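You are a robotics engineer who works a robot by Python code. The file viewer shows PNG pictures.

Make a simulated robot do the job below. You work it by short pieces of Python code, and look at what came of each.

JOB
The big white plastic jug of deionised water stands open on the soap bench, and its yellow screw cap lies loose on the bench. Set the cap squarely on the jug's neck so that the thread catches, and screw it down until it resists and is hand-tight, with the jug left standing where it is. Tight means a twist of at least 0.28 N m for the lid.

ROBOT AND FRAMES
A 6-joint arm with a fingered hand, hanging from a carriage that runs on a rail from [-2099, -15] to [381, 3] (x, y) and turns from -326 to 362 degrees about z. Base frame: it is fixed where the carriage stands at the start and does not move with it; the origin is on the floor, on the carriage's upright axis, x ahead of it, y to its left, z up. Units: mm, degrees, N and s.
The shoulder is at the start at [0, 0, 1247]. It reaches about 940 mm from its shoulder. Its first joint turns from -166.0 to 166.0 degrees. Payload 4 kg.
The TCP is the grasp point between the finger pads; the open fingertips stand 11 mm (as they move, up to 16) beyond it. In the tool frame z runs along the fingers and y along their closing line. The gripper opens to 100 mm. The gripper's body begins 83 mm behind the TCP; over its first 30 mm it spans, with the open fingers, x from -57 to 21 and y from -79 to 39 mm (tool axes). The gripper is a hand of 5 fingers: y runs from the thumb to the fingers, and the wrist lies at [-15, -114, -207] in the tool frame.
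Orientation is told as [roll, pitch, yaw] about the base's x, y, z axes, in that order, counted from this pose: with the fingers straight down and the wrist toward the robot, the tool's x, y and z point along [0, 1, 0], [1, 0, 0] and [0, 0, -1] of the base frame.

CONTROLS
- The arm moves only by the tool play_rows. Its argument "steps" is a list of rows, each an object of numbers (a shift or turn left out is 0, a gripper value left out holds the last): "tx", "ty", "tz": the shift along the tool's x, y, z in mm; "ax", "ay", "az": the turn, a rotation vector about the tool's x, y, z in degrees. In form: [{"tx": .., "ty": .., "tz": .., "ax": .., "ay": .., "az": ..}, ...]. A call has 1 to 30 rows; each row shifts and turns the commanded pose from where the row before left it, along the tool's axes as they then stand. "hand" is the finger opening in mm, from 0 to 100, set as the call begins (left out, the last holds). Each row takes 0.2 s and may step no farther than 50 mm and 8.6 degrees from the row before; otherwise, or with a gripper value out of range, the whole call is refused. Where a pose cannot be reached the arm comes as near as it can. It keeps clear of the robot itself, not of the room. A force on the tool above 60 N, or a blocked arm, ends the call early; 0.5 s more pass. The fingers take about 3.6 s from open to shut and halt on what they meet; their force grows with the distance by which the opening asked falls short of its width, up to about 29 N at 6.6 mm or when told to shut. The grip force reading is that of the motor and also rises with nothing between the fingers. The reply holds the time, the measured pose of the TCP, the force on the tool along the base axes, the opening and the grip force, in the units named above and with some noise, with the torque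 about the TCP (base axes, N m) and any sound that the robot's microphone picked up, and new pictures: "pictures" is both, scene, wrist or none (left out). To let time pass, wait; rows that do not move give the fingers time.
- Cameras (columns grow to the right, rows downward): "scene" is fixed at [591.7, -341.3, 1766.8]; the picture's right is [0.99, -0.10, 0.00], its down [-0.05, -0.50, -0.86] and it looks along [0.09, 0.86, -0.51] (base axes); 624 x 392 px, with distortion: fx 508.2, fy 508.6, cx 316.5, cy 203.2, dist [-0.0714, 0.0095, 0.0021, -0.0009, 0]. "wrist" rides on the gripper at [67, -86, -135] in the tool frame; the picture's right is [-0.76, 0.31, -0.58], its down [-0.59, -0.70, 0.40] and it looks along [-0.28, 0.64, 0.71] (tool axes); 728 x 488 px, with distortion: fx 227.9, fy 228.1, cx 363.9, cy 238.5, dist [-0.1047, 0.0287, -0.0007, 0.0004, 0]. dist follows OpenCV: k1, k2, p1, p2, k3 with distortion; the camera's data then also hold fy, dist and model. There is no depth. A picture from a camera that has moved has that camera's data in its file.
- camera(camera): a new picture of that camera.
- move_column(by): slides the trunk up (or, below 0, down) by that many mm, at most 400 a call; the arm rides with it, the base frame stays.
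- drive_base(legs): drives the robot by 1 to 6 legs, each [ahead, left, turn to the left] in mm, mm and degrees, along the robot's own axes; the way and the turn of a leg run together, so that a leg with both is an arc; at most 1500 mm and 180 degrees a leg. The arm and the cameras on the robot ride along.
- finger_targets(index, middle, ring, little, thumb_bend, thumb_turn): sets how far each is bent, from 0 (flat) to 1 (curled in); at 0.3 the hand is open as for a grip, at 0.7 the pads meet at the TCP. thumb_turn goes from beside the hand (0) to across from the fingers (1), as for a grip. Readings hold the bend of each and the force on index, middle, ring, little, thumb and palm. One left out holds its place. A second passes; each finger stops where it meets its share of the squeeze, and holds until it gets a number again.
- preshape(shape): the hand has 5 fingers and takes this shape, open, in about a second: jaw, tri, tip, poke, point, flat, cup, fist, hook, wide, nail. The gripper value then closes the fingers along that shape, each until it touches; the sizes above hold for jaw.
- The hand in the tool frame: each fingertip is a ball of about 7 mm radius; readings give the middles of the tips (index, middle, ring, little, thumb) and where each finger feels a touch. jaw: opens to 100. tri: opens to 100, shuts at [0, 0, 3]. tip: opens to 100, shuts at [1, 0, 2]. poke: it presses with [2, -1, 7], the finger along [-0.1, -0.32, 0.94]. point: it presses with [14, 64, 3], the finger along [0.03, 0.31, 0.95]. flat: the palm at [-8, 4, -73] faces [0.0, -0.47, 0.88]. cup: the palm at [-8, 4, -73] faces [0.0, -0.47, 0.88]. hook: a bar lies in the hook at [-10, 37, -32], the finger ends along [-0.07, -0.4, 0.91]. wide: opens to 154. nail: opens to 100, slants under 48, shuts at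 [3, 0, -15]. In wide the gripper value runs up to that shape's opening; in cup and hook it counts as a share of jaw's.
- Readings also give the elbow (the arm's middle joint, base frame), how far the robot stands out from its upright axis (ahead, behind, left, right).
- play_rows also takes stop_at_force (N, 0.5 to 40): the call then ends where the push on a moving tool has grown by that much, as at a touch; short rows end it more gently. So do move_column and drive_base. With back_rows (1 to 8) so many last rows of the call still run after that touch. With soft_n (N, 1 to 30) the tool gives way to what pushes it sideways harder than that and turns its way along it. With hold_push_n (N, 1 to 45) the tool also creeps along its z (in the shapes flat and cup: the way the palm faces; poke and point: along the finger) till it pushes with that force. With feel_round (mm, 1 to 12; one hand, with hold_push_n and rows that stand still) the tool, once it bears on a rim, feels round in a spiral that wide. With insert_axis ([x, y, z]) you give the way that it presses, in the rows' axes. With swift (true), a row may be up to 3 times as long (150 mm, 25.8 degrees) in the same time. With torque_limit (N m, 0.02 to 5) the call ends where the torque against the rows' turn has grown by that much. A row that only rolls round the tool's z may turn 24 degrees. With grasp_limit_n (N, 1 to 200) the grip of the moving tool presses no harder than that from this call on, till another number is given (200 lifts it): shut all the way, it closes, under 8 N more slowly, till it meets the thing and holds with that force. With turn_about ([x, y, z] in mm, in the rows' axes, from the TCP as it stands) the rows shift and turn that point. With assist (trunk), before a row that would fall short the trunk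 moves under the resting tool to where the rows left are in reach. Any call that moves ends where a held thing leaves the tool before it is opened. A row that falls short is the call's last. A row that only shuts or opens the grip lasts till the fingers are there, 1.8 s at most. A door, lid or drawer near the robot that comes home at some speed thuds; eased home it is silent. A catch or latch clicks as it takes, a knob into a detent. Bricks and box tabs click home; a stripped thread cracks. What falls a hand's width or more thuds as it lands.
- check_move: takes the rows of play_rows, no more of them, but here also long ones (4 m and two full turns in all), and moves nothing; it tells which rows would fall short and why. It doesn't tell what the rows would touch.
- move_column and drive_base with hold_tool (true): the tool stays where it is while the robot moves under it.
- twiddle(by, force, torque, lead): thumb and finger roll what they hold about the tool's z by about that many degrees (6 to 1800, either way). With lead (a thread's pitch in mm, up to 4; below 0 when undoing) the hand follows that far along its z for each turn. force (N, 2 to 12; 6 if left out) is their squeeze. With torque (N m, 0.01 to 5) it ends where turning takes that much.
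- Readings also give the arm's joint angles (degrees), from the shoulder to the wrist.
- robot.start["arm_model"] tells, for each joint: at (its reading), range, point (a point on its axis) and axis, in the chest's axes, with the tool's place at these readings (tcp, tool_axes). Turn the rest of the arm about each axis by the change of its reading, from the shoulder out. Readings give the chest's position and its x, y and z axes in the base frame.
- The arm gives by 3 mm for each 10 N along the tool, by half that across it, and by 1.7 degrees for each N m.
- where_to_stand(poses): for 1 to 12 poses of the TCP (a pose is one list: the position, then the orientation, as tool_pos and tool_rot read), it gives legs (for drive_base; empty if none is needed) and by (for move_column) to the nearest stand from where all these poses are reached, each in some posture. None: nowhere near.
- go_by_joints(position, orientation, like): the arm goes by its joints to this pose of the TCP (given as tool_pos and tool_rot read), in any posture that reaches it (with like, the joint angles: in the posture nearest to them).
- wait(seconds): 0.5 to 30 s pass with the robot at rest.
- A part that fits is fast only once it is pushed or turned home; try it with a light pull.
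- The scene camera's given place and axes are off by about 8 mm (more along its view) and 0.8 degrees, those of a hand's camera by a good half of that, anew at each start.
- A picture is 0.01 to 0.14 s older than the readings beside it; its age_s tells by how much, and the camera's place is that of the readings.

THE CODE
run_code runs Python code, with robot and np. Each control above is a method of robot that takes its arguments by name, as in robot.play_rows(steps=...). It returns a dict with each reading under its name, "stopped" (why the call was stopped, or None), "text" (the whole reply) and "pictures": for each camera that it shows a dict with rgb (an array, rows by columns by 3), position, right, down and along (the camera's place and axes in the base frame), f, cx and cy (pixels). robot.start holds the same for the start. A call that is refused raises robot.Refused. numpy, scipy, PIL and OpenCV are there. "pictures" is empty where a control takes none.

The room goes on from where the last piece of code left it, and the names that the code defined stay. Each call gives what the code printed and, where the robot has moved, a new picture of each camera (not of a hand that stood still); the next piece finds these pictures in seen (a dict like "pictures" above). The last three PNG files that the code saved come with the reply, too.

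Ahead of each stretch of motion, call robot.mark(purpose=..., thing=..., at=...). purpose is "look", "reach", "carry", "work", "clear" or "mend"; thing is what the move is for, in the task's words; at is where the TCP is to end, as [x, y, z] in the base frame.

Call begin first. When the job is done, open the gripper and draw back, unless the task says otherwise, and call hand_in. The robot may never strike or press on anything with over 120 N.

Request:
begin()

```text
The code runs in /workdir/runs/start0.
time_s: 0.0
tool_pos: [477.8, 40.3, 983.1]
tool_rot: [0.0, 0.0, 0.0]
force: [0.0, 0.0, -0.2]
moment: [0.0, 0.02, 0.02]
opening: 99.7
grasp_force: 0.1
shape: jaw
bend: [0.3, 0.3, 0.3, 0.3, 0.3, 0.98]
finger forces: [0.0, 0.0, 0.1, 0.1, 0.0, 0.1]
fingertips: [[6.4, 55.3, 0.3], [-10.9, 57.2, 4.6], [-28.2, 57.1, -0.6], [-43.2, 52.6, -21.9], [-0.1, -57.9, 3.3]]
joint angles: [-3.0, 22.3, 0.0, 129.4, -4.2, -114.8, 6.3]
elbow: [175.1, 9.5, 917.0]
trunk travel left (down, up): [-360.0, 240.0]
robot x, y, heading: [1.6, 1.0, -0.5]
stands out: [548.0, 94.0, 125.0, 94.0]
chest position: [0.2, -0.2, 1247.4]
chest axes: [[1.0, 0.0, 0.0], [0.0, 1.0, 0.0], [0.0, 0.0, 1.0]]
at 0 s; pictures: scene, wrist
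```

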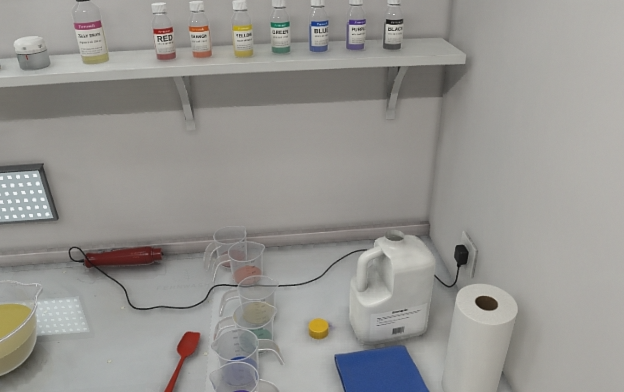

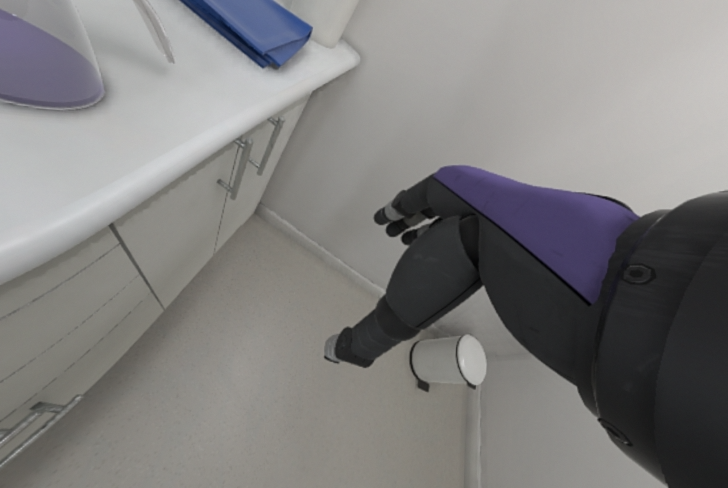

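```python
import json
from PIL import Image
s=robot.start
for k,v in s.items():
    if k not in('pictures','text'): print(k,v)
for c,p in s['pictures'].items():
    print(c,{k:v for k,v in p.items() if k!='rgb'})
im=Image.fromarray(s['pictures']['scene']['rgb'])
im.resize((1872,1176),Image.LANCZOS).save('scene.png')
im.crop((280,200,540,392)).resize((1560,1152),Image.BICUBIC).save('crop.png')
print([m for m in dir(robot) if not m.startswith('_')])
```

```text
stopped None
time_s 0.0
tool_pos [477.8, 40.3, 983.1]
tool_rot [0.0, 0.0, 0.0]
force [0.0, 0.0, -0.2]
moment [0.0, 0.02, 0.02]
opening 99.7
grasp_force 0.1
shape jaw
bend [0.3, 0.3, 0.3, 0.3, 0.3, 0.98]
finger forces [0.0, 0.0, 0.1, 0.1, 0.0, 0.1]
fingertips [[6.4, 55.3, 0.3], [-10.9, 57.2, 4.6], [-28.2, 57.1, -0.6], [-43.2, 52.6, -21.9], [-0.1, -57.9, 3.3]]
joint angles [-3.0, 22.3, 0.0, 129.4, -4.2, -114.8, 6.3]
elbow [175.1, 9.5, 917.0]
trunk travel left (down, up) [-360.0, 240.0]
robot x, y, heading [1.6, 1.0, -0.5]
stands out [548.0, 94.0, 125.0, 94.0]
chest position [0.2, -0.2, 1247.4]
chest axes [[1.0, 0.0, 0.0], [0.0, 1.0, 0.0], [0.0, 0.0, 1.0]]
arm_model {'at': [-2.99, 22.26, 0.0, 129.4, -4.25, -114.76, 6.25], 'range': [[-164.0, 164.0], [-66.0, 124.0], [0.0, 0.0], [2.0, 147.0], [-84.0, 84.0], [-115.0, 115.0], [-172.0, 172.0]], 'point': [[0.0, 0.0, 102.8], [0.0, 0.0, 0.0], [42.1, 2.2, -103.0], [175.0, 9.1, -329.3], [326.4, 17.1, -127.3], [363.0, 24.8, -58.7], [405.1, 24.8, -114.6]], 'axis': [[0.0, 0.0, -1.0], [0.0522, -0.9986, 0.0], [0.0, 0.0, 0.0], [0.0522, -0.9986, 0.0], [0.879, 0.0459, -0.4747], [0.0871, -0.9941, 0.0652], [0.6018, 0.0004, -0.7987]], 'slides': [False, False, False, False, False, False, False], 'tcp': [477.2, 39.8, -265.7], 'tool_axes': [[-0.0002, 1.0, 0.0003], [1.0, 0.0002, 0.0], [0.0, 0.0003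, -1.0]]}
scene {'position': array([ 591.7, -341.3, 1766.8]), 'right': array([ 0.9948, -0.1021,  0.    ]), 'down': array([-0.0516, -0.5027, -0.8629]), 'along': array([ 0.0881,  0.8584, -0.5053]), 'f': 508.2, 'cx': 316.5, 'cy': 203.2, 'fy': 508.6, 'dist': array([-0.0714,  0.0095,  0.0021, -0.0009,  0.    ]), 'model': 'radial', 'age_s': 0.027}
wrist {'position': array([ 391.5,  106.3, 1117.3]), 'right': array([ 0.3079, -0.757 ,  0.5763]), 'down': array([-0.7038, -0.5888, -0.3973]), 'along': array([ 0.6402, -0.2832, -0.7141]), 'f': 227.9, 'cx': 363.9, 'cy': 238.5, 'fy': 228.1, 'dist': array([-0.1047,  0.0287, -0.0007,  0.0004,  0.    ]), 'model': 'radial', 'age_s': 0.033}
['Refused', 'start']
at 0 s; pictures: scene.png, crop.png
```

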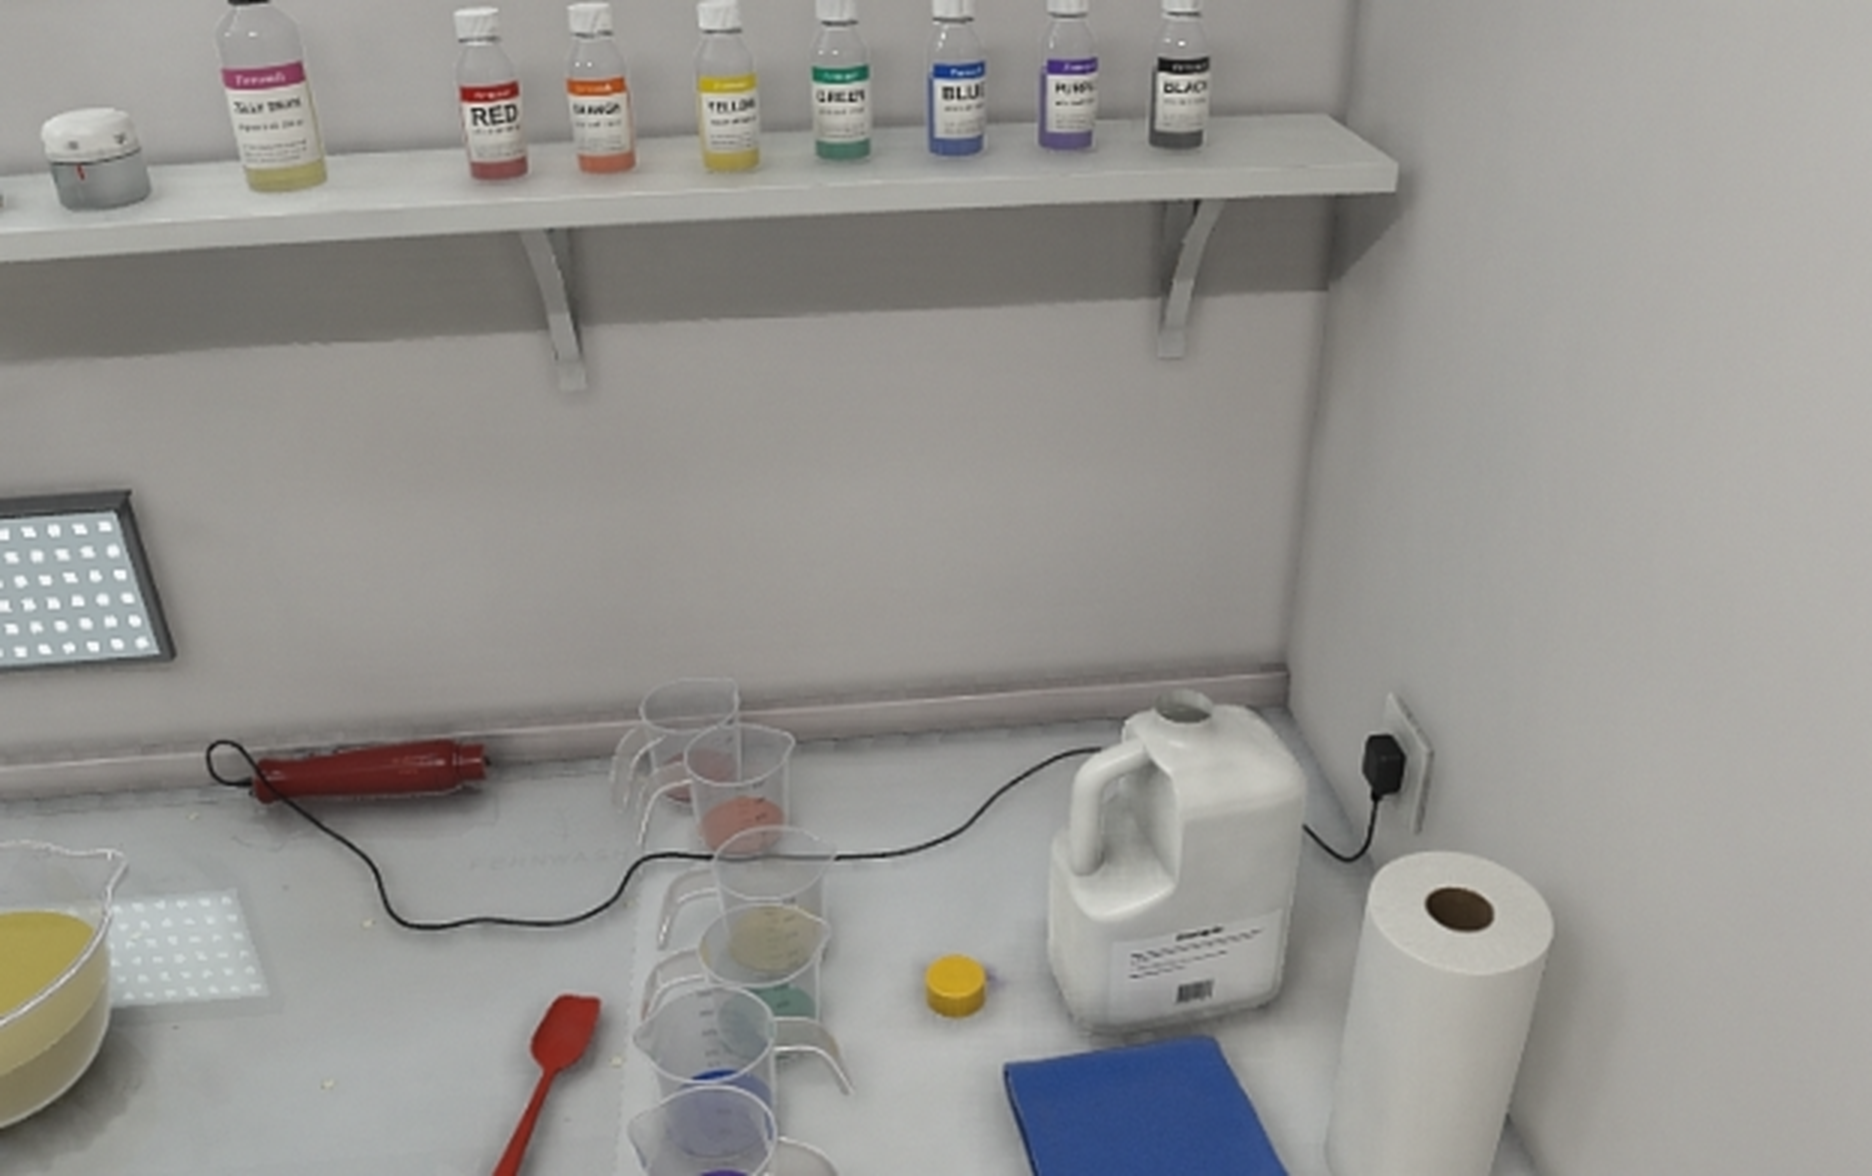

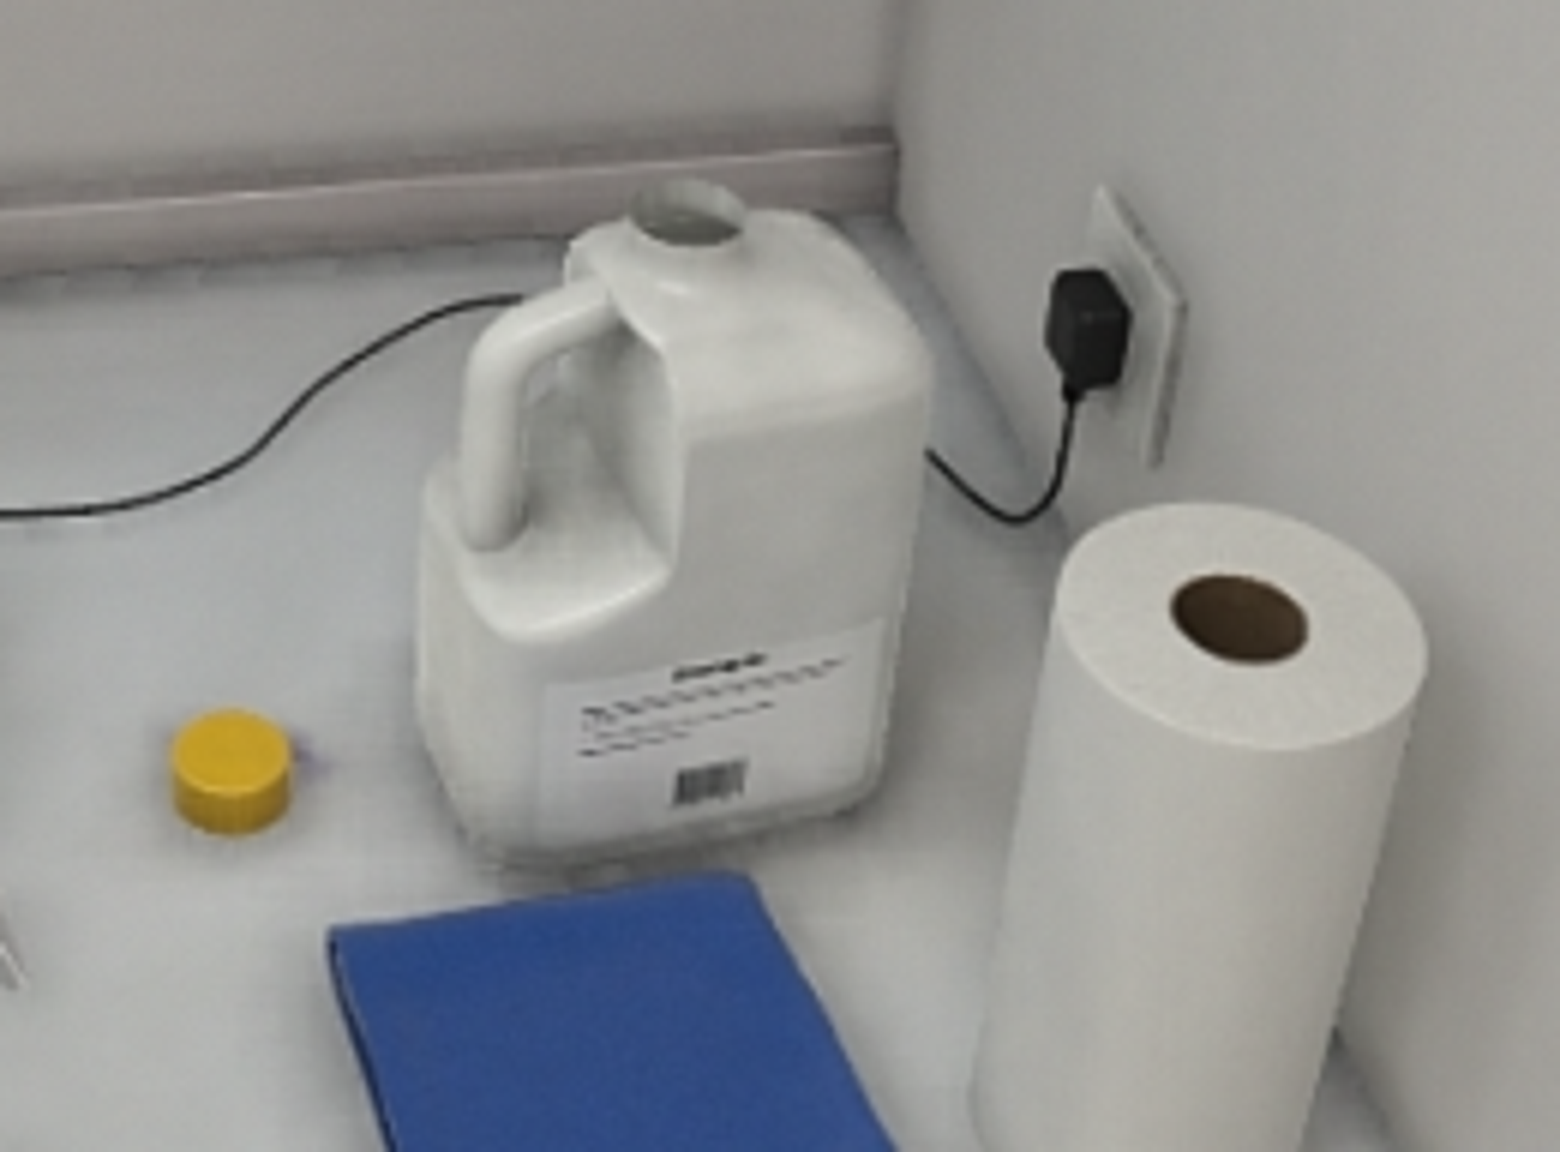

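```python
import cv2
from scipy.spatial.transform import Rotation as Rot
np.set_printoptions(precision=2,suppress=True,linewidth=160)
def KD(p): return np.array([[p['f'],0,p['cx']],[0,p['fy'],p['cy']],[0,0,1.]]),np.array(p['dist'],float)
def CR(p): return np.array([p['right'],p['down'],p['along']],float).T
def ray(p,u,v):
    K,D=KD(p)
    n=cv2.undistortPointsIter(np.array([[[u,v]]],float),K,D,None,None,(3,100,1e-9))[0,0]
    d=CR(p)@np.array([n[0],n[1],1.]); return np.array(p['position'],float),d/np.linalg.norm(d)
def onz(p,u,v,z):
    o,d=ray(p,u,v); return o+d*(z-o[2])/d[2]
def proj(p,X):
    X=np.atleast_2d(np.array(X,float)); K,D=KD(p)
    c=(X-np.array(p['position']))@CR(p)
    return cv2.projectPoints(c,np.zeros(3),np.zeros(3),K,D)[0][:,0,:]
def tri(rs):
    A=np.zeros((3,3));b=np.zeros(3)
    for o,d in rs:
        M=np.eye(3)-np.outer(d,d);A+=M;b+=M@o
    X=np.linalg.solve(A,b)
    return X,[np.linalg.norm(np.cross(X-o,d)) for o,d in rs]
def crop(p,box,k,name,marks=None):
    im=Image.fromarray(p['rgb']).crop(box); im=im.resize((im.width*k,im.height*k),Image.BICUBIC)
    a=np.array(im)
    if marks is not None:
        for u,v in marks:
            cv2.circle(a,(int(round((u-box[0]+.5)*k-.5)),int(round((v-box[1]+.5)*k-.5))),2,(255,0,0),-1)
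    Image.fromarray(a).save(name)
S0=s['pictures']['scene'];W0=s['pictures']['wrist']
for z in (850,880,900,920,950):
    print(z,'cap',onz(S0,318.3,331,z),'jugcorner',onz(S0,362,345,z),onz(S0,426,334,z),'wall corner',onz(S0,429,236,z),'cloth',onz(S0,335,356,z),onz(S0,404,346,z),'rightwall',onz(S0,510,385,z))
    print('   W benchcorner',onz(W0,358,57,z),'edge',onz(W0,0,258,z),onz(W0,200,135,z),'cloth',onz(W0,272,69,z),onz(W0,311,30,z),'roll',onz(W0,328,47,z),'cup',onz(W0,70,108,z))
print('floor',onz(W0,258,212,0),onz(W0,380,297,0))
crop(W0,(0,0,400,260),4,'w.png')
```

```text
850 cap [691.51 586.39 850.  ] jugcorner [792.07 528.21 850.  ] [957.56 547.14 850.  ] wall corner [1091.55  971.17  850.  ] cloth [722.22 500.26 850.  ] [892.9  513.86 850.  ] rightwall [1101.61  370.55  850.  ]
   W benchcorner [1222.73  265.88  850.  ] edge [399.13 253.14 850.  ] [597.63 268.71 850.  ] cloth [831.93 317.62 850.  ] [1113.28  387.21  850.  ] roll [1109.28  326.17  850.  ] cup [526.1  347.28 850.  ]
880 cap [688.25 556.03 880.  ] jugcorner [785.51 499.75 880.  ] [945.59 518.07 880.  ] wall corner [1075.19  928.22  880.  ] cloth [717.95 472.72 880.  ] [883.04 485.88 880.  ] rightwall [1084.92  347.25  880.  ]
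   W benchcorner [1129.43  247.97  880.  ] edge [398.28 236.66 880.  ] [574.49 250.48 880.  ] cloth [782.5 293.9 880. ] [1032.28  355.68  880.  ] roll [1028.72  301.49  880.  ] cup [511.   320.23 880.  ]
900 cap [686.07 535.79 900.  ] jugcorner [781.14 480.79 900.  ] [937.61 498.69 900.  ] wall corner [1064.29  899.59  900.  ] cloth [715.1  454.37 900.  ] [876.47 467.22 900.  ] rightwall [1073.8   331.72  900.  ]
   W benchcorner [1067.24  236.03  900.  ] edge [397.71 225.68 900.  ] [559.07 238.33 900.  ] cloth [749.54 278.09 900.  ] [978.27 334.66 900.  ] roll [975.02 285.04 900.  ] cup [500.93 302.2  900.  ]
920 cap [683.89 515.56 920.  ] jugcorner [776.77 461.82 920.  ] [929.63 479.31 920.  ] wall corner [1053.38  870.96  920.  ] cloth [712.25 436.01 920.  ] [869.9  448.57 920.  ] rightwall [1062.68  316.19  920.  ]
   W benchcorner [1005.05  224.09  920.  ] edge [397.13 214.69 920.  ] [543.65 226.18 920.  ] cloth [716.59 262.28 920.  ] [924.27 313.65 920.  ] roll [921.31 268.59 920.  ] cup [490.85 284.17 920.  ]
950 cap [680.63 485.2  950.  ] jugcorner [770.21 433.37 950.  ] [917.65 450.24 950.  ] wall corner [1037.03  828.01  950.  ] cloth [707.98 408.47 950.  ] [860.05 420.58 950.  ] rightwall [1045.99  292.9   950.  ]
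   W benchcorner [911.75 206.18 950.  ] edge [396.28 198.21 950.  ] [520.51 207.95 950.  ] cloth [667.16 238.56 950.  ] [843.26 282.12 950.  ] roll [840.75 243.91 950.  ] cup [475.75 257.12 950.  ]
floor [1076.71  280.99    0.  ] [1083.05 -598.36    0.  ]
at 0 s; pictures: w.png
```

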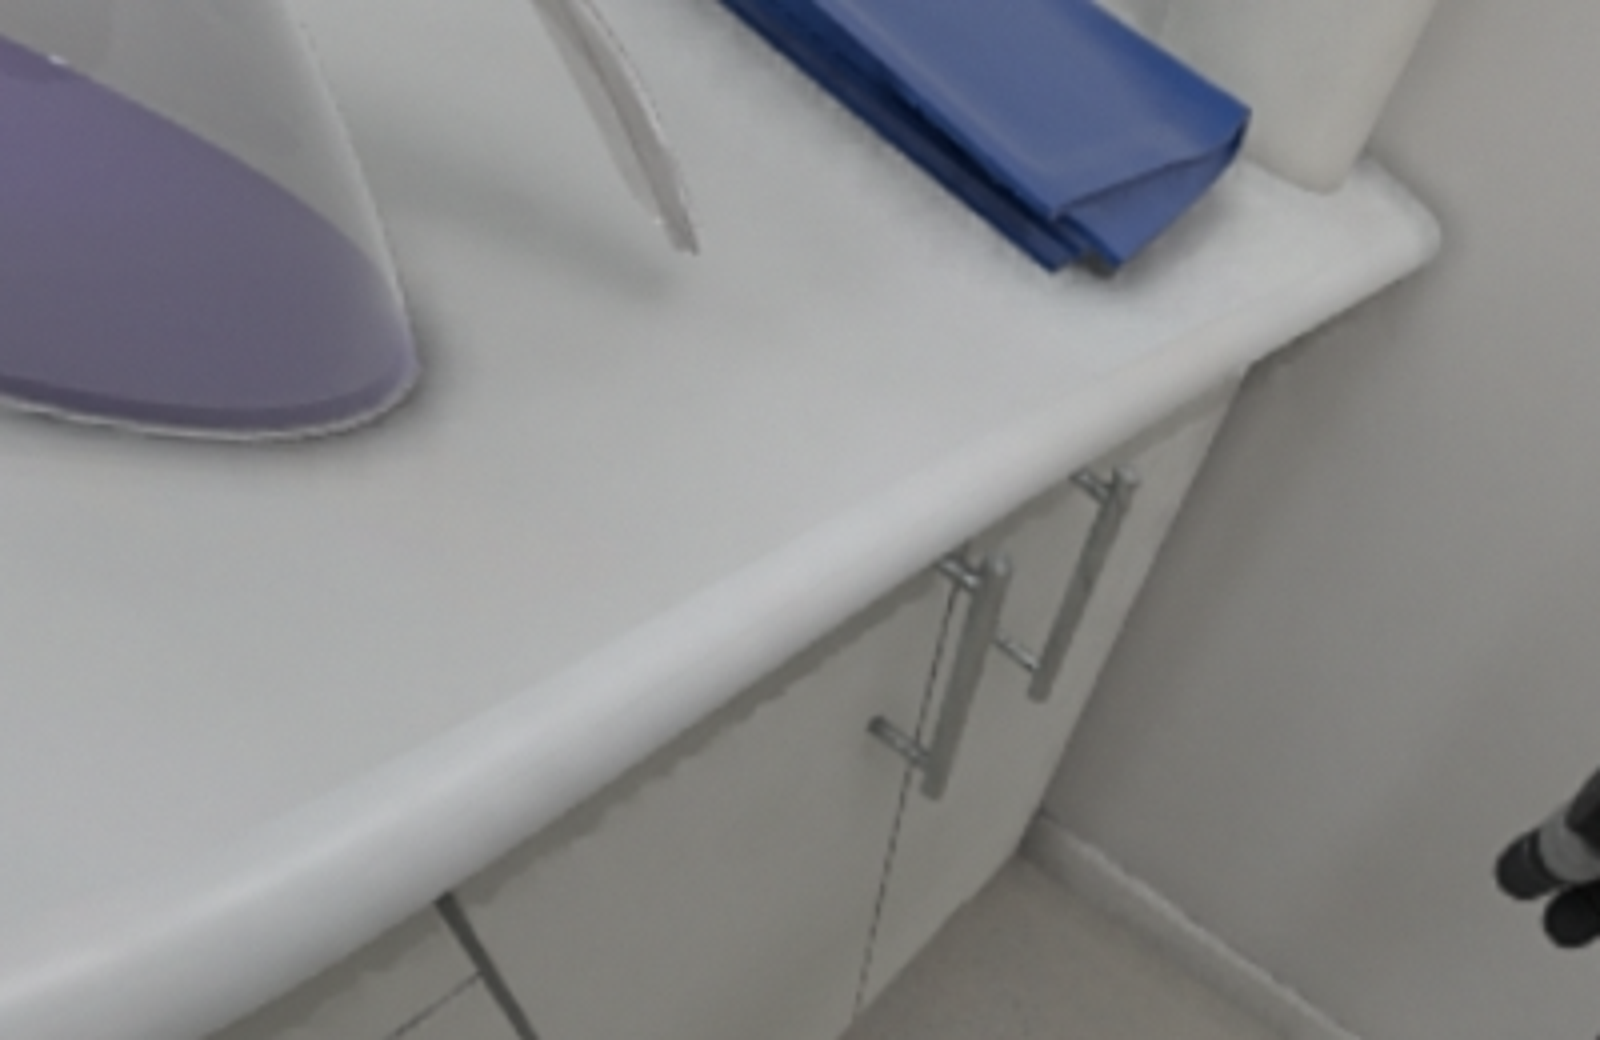

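```python
from scipy.optimize import least_squares
AM=s['arm_model'];q0=np.array(AM['at']);RNG=np.array(AM['range'])
R0=np.array([[0,1,0],[1,0,0],[0,0,-1.]]).T
def rotm(rpy): return Rot.from_euler('xyz',rpy,degrees=True).as_matrix()@R0
def rpy(R): return Rot.from_matrix(R@R0.T).as_euler('xyz',degrees=True)
def fk(q):
    R=np.eye(3);t=np.zeros(3);pts=[]
    for i in range(7):
        a=np.array(AM['axis'][i]);p=np.array(AM['point'][i]);pts.append(R@p+t)
        if np.linalg.norm(a)<.1: continue
        Ri=Rot.from_rotvec(a/np.linalg.norm(a)*np.radians(q[i]-q0[i])).as_matrix()
        t=R@(p-Ri@p)+t;R=R@Ri
    return R@np.array(AM['tcp'])+t,R@np.array(AM['tool_axes']).T,np.array(pts)
idx=[0,1,3,4,5,6]
def ik(P,R,chest,head=0,qi=None):
    H=Rot.from_euler('z',head,degrees=True).as_matrix()
    Pl=H.T@(np.array(P)-chest);Rl=H.T@R
    def f(x):
        q=np.zeros(7);q[idx]=x;p,r,_=fk(q)
        return np.r_[p-Pl,300*Rot.from_matrix(r@Rl.T).as_rotvec()]
    if qi is None:
        qi=np.array([-np.degrees(np.arctan2(Pl[1],Pl[0])),40,0,80,0,-80,0.])
    r=least_squares(f,np.clip(qi[idx],RNG[idx,0]+.01,RNG[idx,1]-.01),bounds=(RNG[idx,0],RNG[idx,1]))
    q=np.zeros(7);q[idx]=r.x
    return q,np.linalg.norm(r.fun),fk(q)[2]@H.T+chest
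for z in (1140,1160,1180,1200): print('neck',onz(S0,394.3,235.2,z),'roll',onz(S0,486,303,z))
for y in (720,750,780,900):
    o,d=ray(S0,465,63);print('shelf corner',o+d*(y-o[1])/d[1])
for z in (1000,1030): print('cups',onz(S0,234,378,z),onz(S0,235,345,z),onz(S0,254,315,z),onz(S0,257,288,z),'handle',onz(S0,283,364,z-70))
for cx in (250,381):
  for cz in (1400,1487):
    ch=np.array([cx,2,cz]);print('chest',ch)
    for yaw in range(-60,181,20):
        q,e,p=ik([850,540,1175],rotm([0,0,yaw]),ch)
        q2,e2,p2=ik([687,540,910],rotm([0,0,yaw]),ch)
        print(yaw,q.round(0),round(e,1),p[3].round(0),'|',q2.round(0),round(e2,1),p2[3].round(0))
```

```text
neck [ 857.66  567.09 1140.  ] roll [ 974.87  330.29 1140.  ]
neck [ 849.18  538.11 1160.  ] roll [ 962.64  308.86 1160.  ]
neck [ 840.69  509.12 1180.  ] roll [ 950.42  287.43 1180.  ]
neck [ 832.2   480.14 1200.  ] roll [ 938.19  266.   1200.  ]
shelf corner [1026.94  720.   1477.67]
shelf corner [1039.24  750.   1469.5 ]
shelf corner [1051.55  780.   1461.32]
shelf corner [1100.76  900.   1428.63]
cups [ 503.48  327.14 1000.  ] [ 502.67  412.02 1000.  ] [ 541.01  496.81 1000.  ] [ 547.79  587.31 1000.  ] handle [597.95 415.88 930.  ]
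cups [ 506.93  300.99 1030.  ] [ 506.15  382.55 1030.  ] [ 543.    464.02 1030.  ] [ 549.51  550.98 1030.  ] handle [597.73 388.73 960.  ]
chest [ 250    2 1400]
-60 [-55.  86.   0.   2.  76. -56.  35.] 145.0 [ 465.  307. 1414.] | [-65.  66.   0.   2.  64. -59.  64.] 100.3 [ 402.  322. 1285.]
-40 [-55.  87.   0.   2.  68. -52.  24.] 104.7 [ 466.  306. 1415.] | [-65.  66.   0.   2.  60. -51.  50.] 67.4 [ 397.  323. 1280.]
-20 [-54.  87.   0.   2.  58. -50.  14.] 64.8 [ 472.  302. 1416.] | [-65.  64.   0.   3.  54. -44.  37.] 31.7 [ 397.  320. 1272.]
0 [-51.  86.   0.   3.  46. -51.   5.] 28.8 [ 484.  293. 1415.] | [-64.  56.   0.  20.  50. -45.  18.] 0.0 [ 395.  298. 1226.]
20 [-47.  85.   0.   8.  29. -55.  -2.] 1.1 [ 503.  276. 1404.] | [-60.  42.   0.  48.  41. -53.  -1.] 0.0 [ 387.  243. 1151.]
40 [-41.  73.   0.  33.   2. -69.  -1.] 0.0 [ 525.  243. 1327.] | [-54.  36.   0.  59.  16. -58.  -2.] 0.0 [ 398.  204. 1124.]
60 [-35.  84.   0.   9. -26. -55.   1.] 6.8 [ 555.  217. 1401.] | [-46.  38.   0.  57. -16. -57.   2.] 0.0 [ 430.  185. 1129.]
80 [-32.  86.   0.   5. -42. -51.  -5.] 38.2 [ 567.  198. 1411.] | [-40.  46.   0.  41. -38. -51.  -3.] 0.0 [ 475.  190. 1170.]
100 [-30.  87.   0.   2. -53. -49. -15.] 76.2 [ 573.  188. 1418.] | [-38.  63.   0.   7. -43. -40. -25.] 11.5 [ 525.  213. 1262.]
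120 [-29.  87.   0.   2. -63. -51. -25.] 116.5 [ 575.  184. 1418.] | [-37.  64.   0.   4. -51. -44. -37.] 47.7 [ 531.  212. 1274.]
140 [-30.  87.   0.   2. -70. -55. -36.] 156.0 [ 574.  186. 1418.] | [-37.  66.   0.   2. -57. -49. -51.] 82.8 [ 533.  216. 1286.]
160 [-31.  87.   0.   2. -75. -61. -50.] 191.5 [ 570.  193. 1419.] | [-38.  67.   0.   2. -60. -57. -64.] 113.6 [ 529.  224. 1290.]
180 [-34.  87.   0.   2. -72. -72. -72.] 218.9 [ 560.  209. 1416.] | [-41.  68.   0.   2. -59. -67. -82.] 137.0 [ 520.  236. 1293.]
chest [ 250    2 1487]
-60 [-54.  80.   0.   2.  67. -56.  45.] 141.9 [ 468.  304. 1461.] | [-64.  60.   0.   2.  52. -56.  76.] 119.2 [ 402.  307. 1335.]
-40 [-54.  80.   0.   2.  61. -50.  33.] 103.7 [ 468.  303. 1460.] | [-64.  59.   0.   4.  51. -47.  59.] 90.4 [ 395.  305. 1325.]
-20 [-53.  80.   0.   3.  52. -47.  22.] 65.5 [ 474.  299. 1456.] | [-64.  56.   0.   7.  46. -40.  45.] 58.3 [ 394.  298. 1312.]
0 [-51.  78.   0.   6.  41. -47.  11.] 31.0 [ 485.  289. 1448.] | [-62.  54.   0.   9.  38. -34.  32.] 26.5 [ 400.  288. 1301.]
20 [-47.  77.   0.  10.  24. -49.   3.] 5.3 [ 503.  272. 1439.] | [-59.  51.   0.  14.  26. -32.  18.] 0.0 [ 413.  270. 1285.]
40 [-41.  70.   0.  24.   1. -57.  -0.] 0.0 [ 523.  240. 1395.] | [-53.  40.   0.  37.  10. -40.   4.] 0.0 [ 412.  216. 1228.]
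60 [-36.  77.   0.  10. -22. -49.  -3.] 11.3 [ 550.  217. 1437.] | [-46.  42.   0.  33. -10. -38.  -4.] 0.0 [ 442.  203. 1238.]
80 [-32.  78.   0.   7. -37. -47. -11.] 40.9 [ 564.  200. 1446.] | [-41.  53.   0.  11. -25. -30. -19.] 11.0 [ 489.  214. 1294.]
100 [-30.  79.   0.   4. -48. -47. -21.] 77.4 [ 570.  190. 1454.] | [-39.  55.   0.   9. -36. -34. -32.] 40.9 [ 503.  206. 1304.]
120 [-30.  81.   0.   2. -56. -49. -33.] 116.0 [ 573.  188. 1463.] | [-38.  57.   0.   7. -44. -39. -45.] 73.7 [ 511.  205. 1315.]
140 [-30.  81.   0.   2. -62. -54. -45.] 153.3 [ 572.  190. 1465.] | [-38.  59.   0.   5. -49. -46. -59.] 105.5 [ 516.  210. 1328.]
160 [-32.  81.   0.   2. -66. -61. -61.] 185.9 [ 567.  198. 1466.] | [-39.  61.   0.   2. -50. -53. -75.] 132.8 [ 515.  220. 1341.]
180 [-35.  81.   0.   2. -57. -74. -87.] 208.6 [ 554.  217. 1466.] | [-42.  62.   0.   2. -47. -63. -95.] 152.4 [ 507.  232. 1345.]
chest [ 381    2 1400]
-60 [ -48.   85.    0.   12.  -66. -115.  172.] 90.2 [ 630.  280. 1406.] | [-76.  65.   0.   2.  76. -65.  63.] 70.1 [ 468.  343. 1276.]
-40 [ -48.   81.    0.   22.  -77. -115.  161.] 77.6 [ 633.  277. 1380.] | [-77.  64.   0.   2.  73. -57.  50.] 38.0 [ 458.  344. 1273.]
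-20 [ -47.   75.    0.   36.  -84. -115.  145.] 53.1 [ 630.  273. 1340.] | [-78.  64.   0.   2.  66. -50.  40.] 1.7 [ 454.  343. 1268.]
0 [ -48.   68.    0.   52.  -84. -115.  125.] 26.4 [ 621.  268. 1296.] | [-78.  44.   0.  45.  76. -53.   2.] 0.0 [ 442.  280. 1159.]
20 [ -45.   64.    0.   61.  -84. -104.  105.] 23.0 [ 629.  250. 1273.] | [-75.  34.   0.  65.  66. -57. -13.] 0.0 [ 442.  231. 1112.]
40 [-43.  57.   0.  71. -49. -92.  52.] 5.6 [ 623.  229. 1230.] | [-69.  26.   0.  77.  42. -64. -15.] 0.0 [ 451.  185. 1083.]
60 [-53.  59.   0.  69.  54. -93. -60.] 16.7 [ 586.  269. 1238.] | [-58.  23.   0.  82.  -3. -67.   1.] 0.0 [ 474.  153. 1072.]
80 [ -50.   66.    0.   59.   84. -105. -109.] 37.8 [ 606.  275. 1281.] | [-49.  28.   0.  74. -43. -63.  13.] 0.0 [ 518.  158. 1090.]
100 [ -48.   70.    0.   49.   84. -115. -129.] 48.7 [ 621.  272. 1306.] | [-44.  37.   0.  58. -62. -56.   8.] 0.0 [ 563.  179. 1127.]
120 [ -50.   75.    0.   37.   82. -115. -146.] 72.5 [ 619.  283. 1340.] | [-43.  50.   0.  33. -68. -51. -11.] 0.0 [ 607.  211. 1189.]
140 [ -50.   80.    0.   25.   73. -115. -159.] 95.0 [ 618.  288. 1372.] | [-44.  64.   0.   2. -63. -49. -41.] 19.2 [ 635.  243. 1273.]
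160 [ -51.   84.    0.   15.   62. -115. -170.] 107.2 [ 618.  290. 1397.] | [-45.  65.   0.   2. -69. -55. -52.] 53.5 [ 631.  250. 1278.]
180 [ -51.   86.    0.   10.   44. -115. -172.] 111.2 [ 617.  291. 1409.] | [-47.  66.   0.   2. -72. -63. -65.] 82.4 [ 623.  260. 1281.]
chest [ 381    2 1487]
-60 [-63.  80.   0.   2.  84. -59.  38.] 98.7 [ 548.  334. 1457.] | [-75.  59.   0.   2.  59. -63.  80.] 85.0 [ 470.  326. 1326.]
-40 [-64.  80.   0.   2.  79. -54.  26.] 58.7 [ 543.  337. 1458.] | [-76.  58.   0.   2.  59. -53.  64.] 58.0 [ 460.  326. 1320.]
-20 [-64.  80.   0.   2.  70. -51.  16.] 17.6 [ 545.  336. 1458.] | [-77.  56.   0.   3.  55. -45.  51.] 26.2 [ 456.  322. 1311.]
0 [-63.  67.   0.  33.  75. -56. -15.] 0.0 [ 544.  318. 1374.] | [-76.  45.   0.  25.  56. -45.  28.] 0.0 [ 449.  283. 1252.]
20 [-60.  57.   0.  54.  70. -66. -34.] 0.0 [ 548.  289. 1317.] | [-73.  32.   0.  51.  47. -49.   8.] 0.0 [ 446.  219. 1191.]
40 [-54.  50.   0.  68.  45. -78. -32.] 0.0 [ 560.  252. 1276.] | [-67.  24.   0.  64.  26. -51.   1.] 0.0 [ 454.  175. 1165.]
60 [-40.  52.   0.  63. -51. -74.  33.] 0.0 [ 624.  204. 1289.] | [-59.  23.   0.  67.  -1. -52.  -0.] 0.0 [ 474.  153. 1159.]
80 [-36.  61.   0.  45. -66. -63.  25.] 0.0 [ 659.  202. 1339.] | [-51.  27.   0.  60. -27. -50.  -3.] 0.0 [ 509.  158. 1173.]
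100 [-35.  80.   0.   2. -57. -49. -11.] 0.7 [ 687.  214. 1460.] | [-46.  37.   0.  43. -45. -46. -13.] 0.0 [ 556.  182. 1211.]
120 [-34.  80.   0.   2. -67. -50. -21.] 41.4 [ 689.  210. 1460.] | [-44.  54.   0.   7. -47. -38. -38.] 9.6 [ 612.  228. 1301.]
140 [-34.  80.   0.   2. -75. -54. -31.] 81.6 [ 688.  212. 1461.] | [-45.  57.   0.   4. -53. -44. -51.] 43.3 [ 617.  234. 1315.]
160 [-36.  81.   0.   2. -82. -59. -42.] 118.6 [ 684.  218. 1463.] | [-46.  59.   0.   2. -56. -52. -65.] 73.6 [ 616.  243. 1326.]
180 [-38.  80.   0.   2. -84. -67. -57.] 149.8 [ 675.  230. 1462.] | [-48.  60.   0.   2. -57. -61. -80.] 97.9 [ 608.  254. 1331.]
at 0 s; pictures: none, as the robot has not moved
```

```python
for cx in (330,345,360,381):
    ch=np.array([cx,2,1485.]);print('chest',ch)
    qm,_,_=ik([850,542,1162],rotm([0,0,42]),ch,qi=np.array([-47,55,0,55,0,-65,0.]))
    out={}
    for sg in (1,-1):
        q=qm
        for yaw in range(40,40+sg*70,sg*5):
            q,e,p=ik([850,542,1162],rotm([0,0,yaw]),ch,qi=q)
            if e<.5: out[yaw]=q
    ys=sorted(out);print(ys[0],ys[-1],'max dq/dyaw',max(np.abs(out[a]-out[b]).max()/5 for a,b in zip(ys,ys[1:])),out[40].round(0))
    for yaw in (85,90,95,100):
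        q,e,p=ik([687,540,912],rotm([0,0,yaw]),ch);print('  cap',yaw,q.round(0),round(e,1))
```

```text
chest [ 330.    2. 1485.]
0 80 max dq/dyaw 3.386729996199108 [-48.  53.   0.  58.  17. -73. -10.]
  cap 85 [-45.  36.   0.  44. -33. -45.  -9.] 0.0
  cap 90 [-44.  39.   0.  38. -37. -44. -12.] 0.0
  cap 95 [-43.  43.   0.  31. -39. -42. -17.] 0.0
  cap 100 [-43.  49.   0.  18. -40. -38. -24.] 0.0
chest [ 345.    2. 1485.]
0 85 max dq/dyaw 3.970215910817507 [-50.  51.   0.  62.  22. -75. -14.]
  cap 85 [-46.  34.   0.  48. -34. -47.  -7.] 0.0
  cap 90 [-45.  37.   0.  44. -37. -46. -10.] 0.0
  cap 95 [-44.  40.   0.  37. -41. -44. -14.] 0.0
  cap 100 [-43.  44.   0.  29. -43. -42. -19.] 0.0
chest [ 360.    2. 1485.]
-5 90 max dq/dyaw 4.985342504384315 [-51.  50.   0.  64.  29. -76. -19.]
  cap 85 [-47.  32.   0.  52. -34. -48.  -5.] 0.0
  cap 90 [-46.  34.   0.  48. -38. -47.  -8.] 0.0
  cap 95 [-45.  37.   0.  43. -41. -46. -11.] 0.0
  cap 100 [-44.  40.   0.  36. -44. -44. -16.] 0.0
chest [ 381.    2. 1485.]
-10 95 max dq/dyaw 7.005577486553394 [-54.  49.   0.  67.  40. -77. -28.]
  cap 85 [-49.  29.   0.  57. -33. -50.  -4.] 0.0
  cap 90 [-48.  31.   0.  54. -38. -49.  -6.] 0.0
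  cap 95 [-47.  34.   0.  49. -42. -48.  -8.] 0.0
  cap 100 [-46.  36.   0.  44. -45. -47. -12.] 0.0
at 0 s; pictures: none, as the robot has not moved
```

```python
def show(r,keys=('stopped','time_s','tool_pos','tool_rot','force','moment','opening','grasp_force','finger forces','fingertips','joint angles','chest position','robot x, y, heading')):
    for k in keys:
        if k in r: print(k,r[k])
robot.mark(purpose='reach',thing='yellow screw cap',at=[687,540,915])
r=robot.move_column(by=235);show(r)
r=robot.drive_base(legs=[[354,0,0]]);print(r['text'])
```

```text
stopped None
time_s 3.4
tool_pos [476.4, 39.8, 1214.8]
tool_rot [0.0, 0.0, 0.0]
force [0.6, 0.8, -1.0]
moment [0.02, -0.03, -0.02]
opening 99.7
grasp_force 0.0
finger forces [0.1, 0.1, 0.0, 0.0, 0.0, 0.1]
fingertips [[6.4, 55.3, 0.3], [-10.9, 57.2, 4.6], [-28.2, 57.1, -0.6], [-43.2, 52.6, -21.9], [-0.1, -57.9, 3.3]]
joint angles [-3.0, 22.2, 0.0, 129.4, -4.2, -114.7, 6.2]
chest position [0.6, 0.2, 1482.1]
robot x, y, heading [1.6, 1.0, -0.5]
time_s: 5.8
tool_pos: [833.7, 41.1, 1216.1]
tool_rot: [0.1, 0.0, -0.2]
force: [-0.5, 0.5, -0.1]
moment: [0.0, -0.01, 0.01]
opening: 99.7
grasp_force: 0.1
shape: jaw
bend: [0.3, 0.3, 0.3, 0.3, 0.3, 0.98]
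finger forces: [0.0, 0.1, 0.1, 0.1, 0.0, 0.1]
fingertips: [[6.4, 55.3, 0.3], [-10.9, 57.2, 4.6], [-28.2, 57.1, -0.6], [-43.2, 52.6, -21.9], [-0.1, -57.9, 3.3]]
joint angles: [-3.0, 22.3, 0.0, 129.4, -4.2, -114.8, 6.2]
elbow: [530.1, 14.1, 1153.6]
trunk travel left (down, up): [-595.0, 5.0]
robot x, y, heading: [358.2, 3.7, -0.1]
stands out: [548.0, 94.0, 125.0, 94.0]
chest position: [356.5, 2.2, 1480.6]
chest axes: [[1.0, -0.003, 0.0], [0.003, 1.0, 0.0], [0.0, 0.0, 1.0]]
at 6 s; pictures: scene, wrist
```

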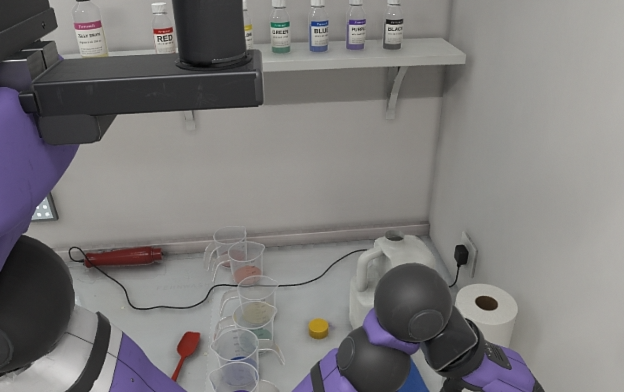

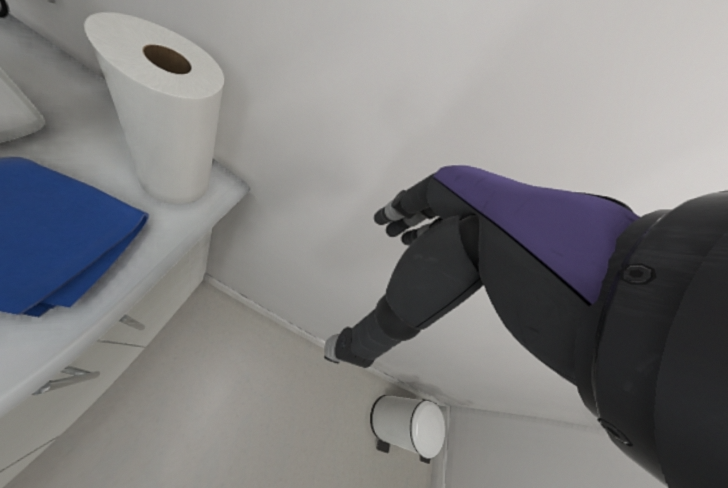

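```python
W1=seen['wrist'];last=r
print({k:v for k,v in W1.items() if k!='rgb'})
print('roll',tri([ray(S0,486,303),ray(W1,167,58.5)]))
print('cloth corner',tri([ray(W0,312,28),ray(W1,148,214)]))
print('cloth far corner',tri([ray(S0,404,346),ray(W1,18,157)]))
print('cloth near bottom corner',tri([ray(W0,278,68),ray(W1,69,308)]))
print('bench corner',tri([ray(W0,359,58),ray(W1,249,187)]))
def pose(r): return np.array(r['tool_pos'],float),rotm(r['tool_rot'])
def rows_from(P0,R0_,poses):
    rows=[];P,R=P0,R0_
    for Pn,Rn in poses:
        t=R.T@(Pn-P);a=Rot.from_matrix(R.T@Rn).as_rotvec(degrees=True)
        rows.append(dict(tx=float(t[0]),ty=float(t[1]),tz=float(t[2]),ax=float(a[0]),ay=float(a[1]),az=float(a[2])));P,R=Pn,Rn
    return rows
def ease(n):
    t=np.arange(1,n+1)/n; return .5*t+.5*(3*t*t-2*t**3)
def line(P0,Ra,P1,Rb,n,es=True):
    w=Rot.from_matrix(Rb@Ra.T).as_rotvec()
    return [(P0+(np.array(P1)-P0)*u,Rot.from_rotvec(w*u).as_matrix()@Ra) for u in (ease(n) if es else np.arange(1,n+1)/n)]
CH=np.array(last['chest position'])
qa=np.array(last['joint angles'])
qb,e,p=ik([715,440,1170],rotm([0,0,65]),CH,qi=np.array([-47,25,0,90,0,-80,0.]));print(qb,e,p[3])
qb,e,p=ik([705,470,1140],rotm([0,0,60]),CH,qi=np.array([-47,25,0,90,0,-80,0.]));print(qb,e,p[3])
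for z in (1100,1050,1000,950):
  for yaw in (60,75,90):
    qb,e,p=ik([687,535,z],rotm([0,0,yaw]),CH,qi=np.array([-47,25,0,70,0,-60,0.]));print(z,yaw,qb,round(e,1),p[3],p[4])
```

```text
{'position': array([ 747.8,  107. , 1350.8]), 'right': array([ 0.3 , -0.76,  0.58]), 'down': array([-0.7 , -0.59, -0.4 ]), 'along': array([ 0.64, -0.29, -0.71]), 'f': 227.9, 'cx': 363.9, 'cy': 238.5, 'fy': 228.1, 'dist': array([-0.1 ,  0.03, -0.  ,  0.  ,  0.  ]), 'model': 'radial', 'age_s': 0.024}
roll (array([ 977.65,  334.11, 1133.9 ]), [np.float64(1.8605778616542716), np.float64(1.860577861654729)])
cloth corner (array([881.37, 293.81, 939.02]), [np.float64(2.847560871418541), np.float64(2.8475608714184837)])
cloth far corner (array([857.69, 415.92, 955.23]), [np.float64(0.6753639501837609), np.float64(0.6753639501832813)])
cloth near bottom corner (array([739.53, 264.3 , 913.96]), [np.float64(0.9087746429543787), np.float64(0.9087746429543037)])
bench corner (array([1064.72,  229.62,  900.45]), [np.float64(2.5362754449491915), np.float64(2.536275444949157)])
[ -51.43   29.85    0.    106.66   38.59 -103.08  -48.77] 1.8641715987871675e-13 [ 491.92  171.99 1177.32]
[-55.45  28.22   0.   102.48  35.84 -94.68 -39.38] 2.7983357717780503e-12 [ 474.76  173.88 1171.27]
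1100 60 [-50.11  31.78   0.    88.51 -43.5  -81.36  35.24] 0.0 [ 502.29  176.55 1184.81] [ 652.68  356.61 1278.37]
1100 75 [-44.78  38.58   0.    79.14 -73.67 -71.6   47.89] 0.0 [ 541.58  185.8  1213.8 ] [ 710.85  353.9  1296.73]
1100 90 [-42.25  43.83   0.    69.48 -82.9  -63.32  40.74] 0.0 [ 566.76  193.14 1238.78] [ 747.48  357.43 1303.13]
1050 60 [-53.87  26.48   0.    86.4  -14.97 -75.57   9.61] 0.0 [ 473.88  162.9  1165.1 ] [ 618.11  360.59 1227.62]
1050 75 [-46.05  32.44   0.    78.3  -54.26 -68.97  28.54] 0.0 [ 516.63  168.27 1187.47] [ 687.88  346.09 1240.8 ]
1050 90 [-42.71  38.72   0.    67.74 -69.52 -61.83  26.18] 0.0 [ 548.56  179.47 1214.45] [ 732.3   349.23 1249.21]
1000 60 [-54.87  24.49   0.    80.55  -8.25 -67.95   3.56] 0.0 [ 464.67  155.85 1158.36] [ 609.01  361.13 1186.9 ]
1000 75 [-47.59  28.71   0.    74.42 -39.28 -64.04  13.83] 0.0 [ 498.91  158.04 1173.06] [ 668.64  343.98 1193.22]
1000 90 [-43.54  35.09   0.    63.88 -56.86 -58.6   12.54] 0.0 [ 533.38  170.25 1198.43] [ 716.39  344.31 1200.3 ]
950 60 [-55.26  23.78   0.    72.91  -5.66 -59.67   1.1 ] 0.0 [ 461.36  153.32 1156.08] [ 605.14  360.8  1147.9 ]
950 75 [-48.8   27.19   0.    67.65 -29.45 -57.29   3.96] 0.0 [ 490.16  154.82 1167.57] [ 656.1   344.52 1151.22]
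950 90 [-44.51  33.38   0.    57.24 -46.08 -53.43   0.74] 0.0 [ 524.41  167.23 1191.26] [ 702.72  342.67 1156.39]
at 6 s; pictures: none, as the robot has not moved
```

```python
qb,e,p=ik([680,430,1130],rotm([0,0,56]),CH,qi=np.array([-52,22,0,105,0,-95,0.]));print(qb,e)
poses=[]
for u in ease(12):
    P,R,pp=fk(qa+(qb-qa)*u);U,_,Vt=np.linalg.svd(R);poses.append((P+CH,U@Vt));print((P+CH).round(0),rpy(U@Vt).round(1),(pp[3]+CH).round(0))
rows=rows_from(*pose(last),poses)
c=robot.check_move(steps=rows);print(c['text'])
```

```text
[-53.07  19.59   0.   113.31  16.59 -96.2  -18.84] 1.358681443424961e-13
[ 835.   64. 1212.] [0.2 0.1 3.2] [ 530.   19. 1151.]
[ 835.   94. 1207.] [0.5 0.1 7.3] [ 528.   29. 1150.]
[ 832.  130. 1200.] [ 0.7  0.1 12.3] [ 524.   41. 1150.]
[ 826.  169. 1193.] [ 0.9  0.1 17.7] [ 519.   54. 1149.]
[ 816.  211. 1185.] [ 1.   0.1 23.5] [ 513.   68. 1148.]
[ 801.  254. 1177.] [ 1.1  0.1 29.3] [ 504.   81. 1147.]
[ 783.  295. 1168.] [ 1.1  0.  35. ] [ 495.   93. 1147.]
[ 761.  332. 1159.] [ 1.   0.  40.5] [ 486.  104. 1146.]
[ 739.  365. 1150.] [ 0.8 -0.  45.4] [ 476.  113. 1145.]
[ 716.  393. 1142.] [ 0.5 -0.  49.8] [ 467.  120. 1144.]
[ 696.  415. 1135.] [ 0.2 -0.  53.4] [ 459.  126. 1144.]
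[ 680.  430. 1130.] [ 0.  0. 56.] [ 453.  130. 1143.]
every row is in reach
fingertips at the last pose, as now bent (base frame): [[706.0, 478.0, 1130.0], [721.0, 470.0, 1126.0], [735.0, 461.0, 1130.0], [745.0, 449.0, 1151.0], [647.0, 381.0, 1127.0]]
at 6 s; pictures: scene, wrist
```

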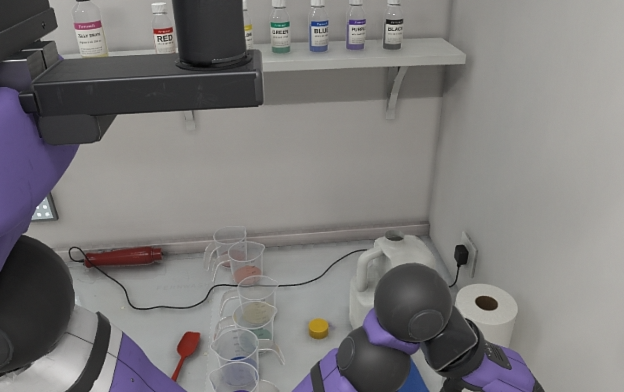

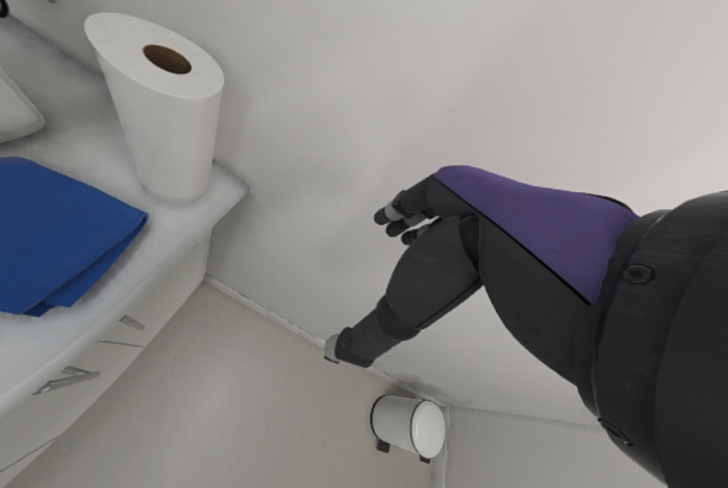

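```python
robot.mark(purpose='reach',thing='yellow screw cap',at=[685,527,930])
r=robot.preshape(shape='tri');show(r)
r=robot.play_rows(steps=rows_from(*pose(r),poses),hand=80,pictures='both');print(r['text']);last=r
W2=r['pictures']['wrist'];r2=r
Image.fromarray(W2['rgb']).resize((1820,1220),Image.BICUBIC).save('w.png')
```

```text
stopped None
time_s 6.7
tool_pos [834.2, 41.1, 1216.2]
tool_rot [0.1, 0.0, -0.2]
force [0.3, 0.7, -0.6]
moment [0.05, 0.03, 0.02]
opening 100.0
grasp_force 0.0
finger forces [0.0, 0.0, 0.2, 0.0, 0.2, 0.0]
fingertips [[7.8, 55.1, -0.7], [-9.6, 56.7, 4.2], [-24.2, -14.3, -35.3], [-35.6, -13.7, -42.2], [-0.1, -57.9, 3.3]]
joint angles [-3.0, 22.3, 0.0, 129.4, -4.3, -114.8, 6.3]
chest position [357.0, 2.2, 1480.6]
robot x, y, heading [358.7, 3.7, -0.1]
time_s: 9.8
tool_pos: [679.1, 429.4, 1128.7]
tool_rot: [-0.1, 0.3, 56.2]
force: [0.2, -0.3, 0.2]
moment: [0.03, 0.0, -0.01]
opening: 80.7
grasp_force: 0.1
shape: tri
bend: [0.38, 0.38, 0.93, 0.95, 0.37, 0.98]
finger forces: [0.1, 0.1, 0.0, 0.1, 0.0, 0.1]
fingertips: [[7.5, 46.0, 3.4], [-8.8, 46.8, 4.1], [-24.2, -17.5, -41.0], [-33.9, -16.5, -48.5], [-0.1, -47.8, 2.3]]
joint angles: [-53.3, 19.3, 0.0, 113.4, 16.1, -96.1, -18.4]
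elbow: [451.7, 128.8, 1143.4]
joints allow a turn about the tool's z of: [0.0, 0.0]
trunk travel left (down, up): [-595.0, 5.0]
robot x, y, heading: [358.7, 3.7, -0.1]
stands out: [384.0, 99.0, 486.0, 99.0]
chest position: [357.3, 2.0, 1482.1]
chest axes: [[1.0, -0.003, 0.0001], [0.003, 1.0, 0.0], [-0.0001, 0.0, 1.0]]
at 10 s; pictures: scene, wrist, w.png
```

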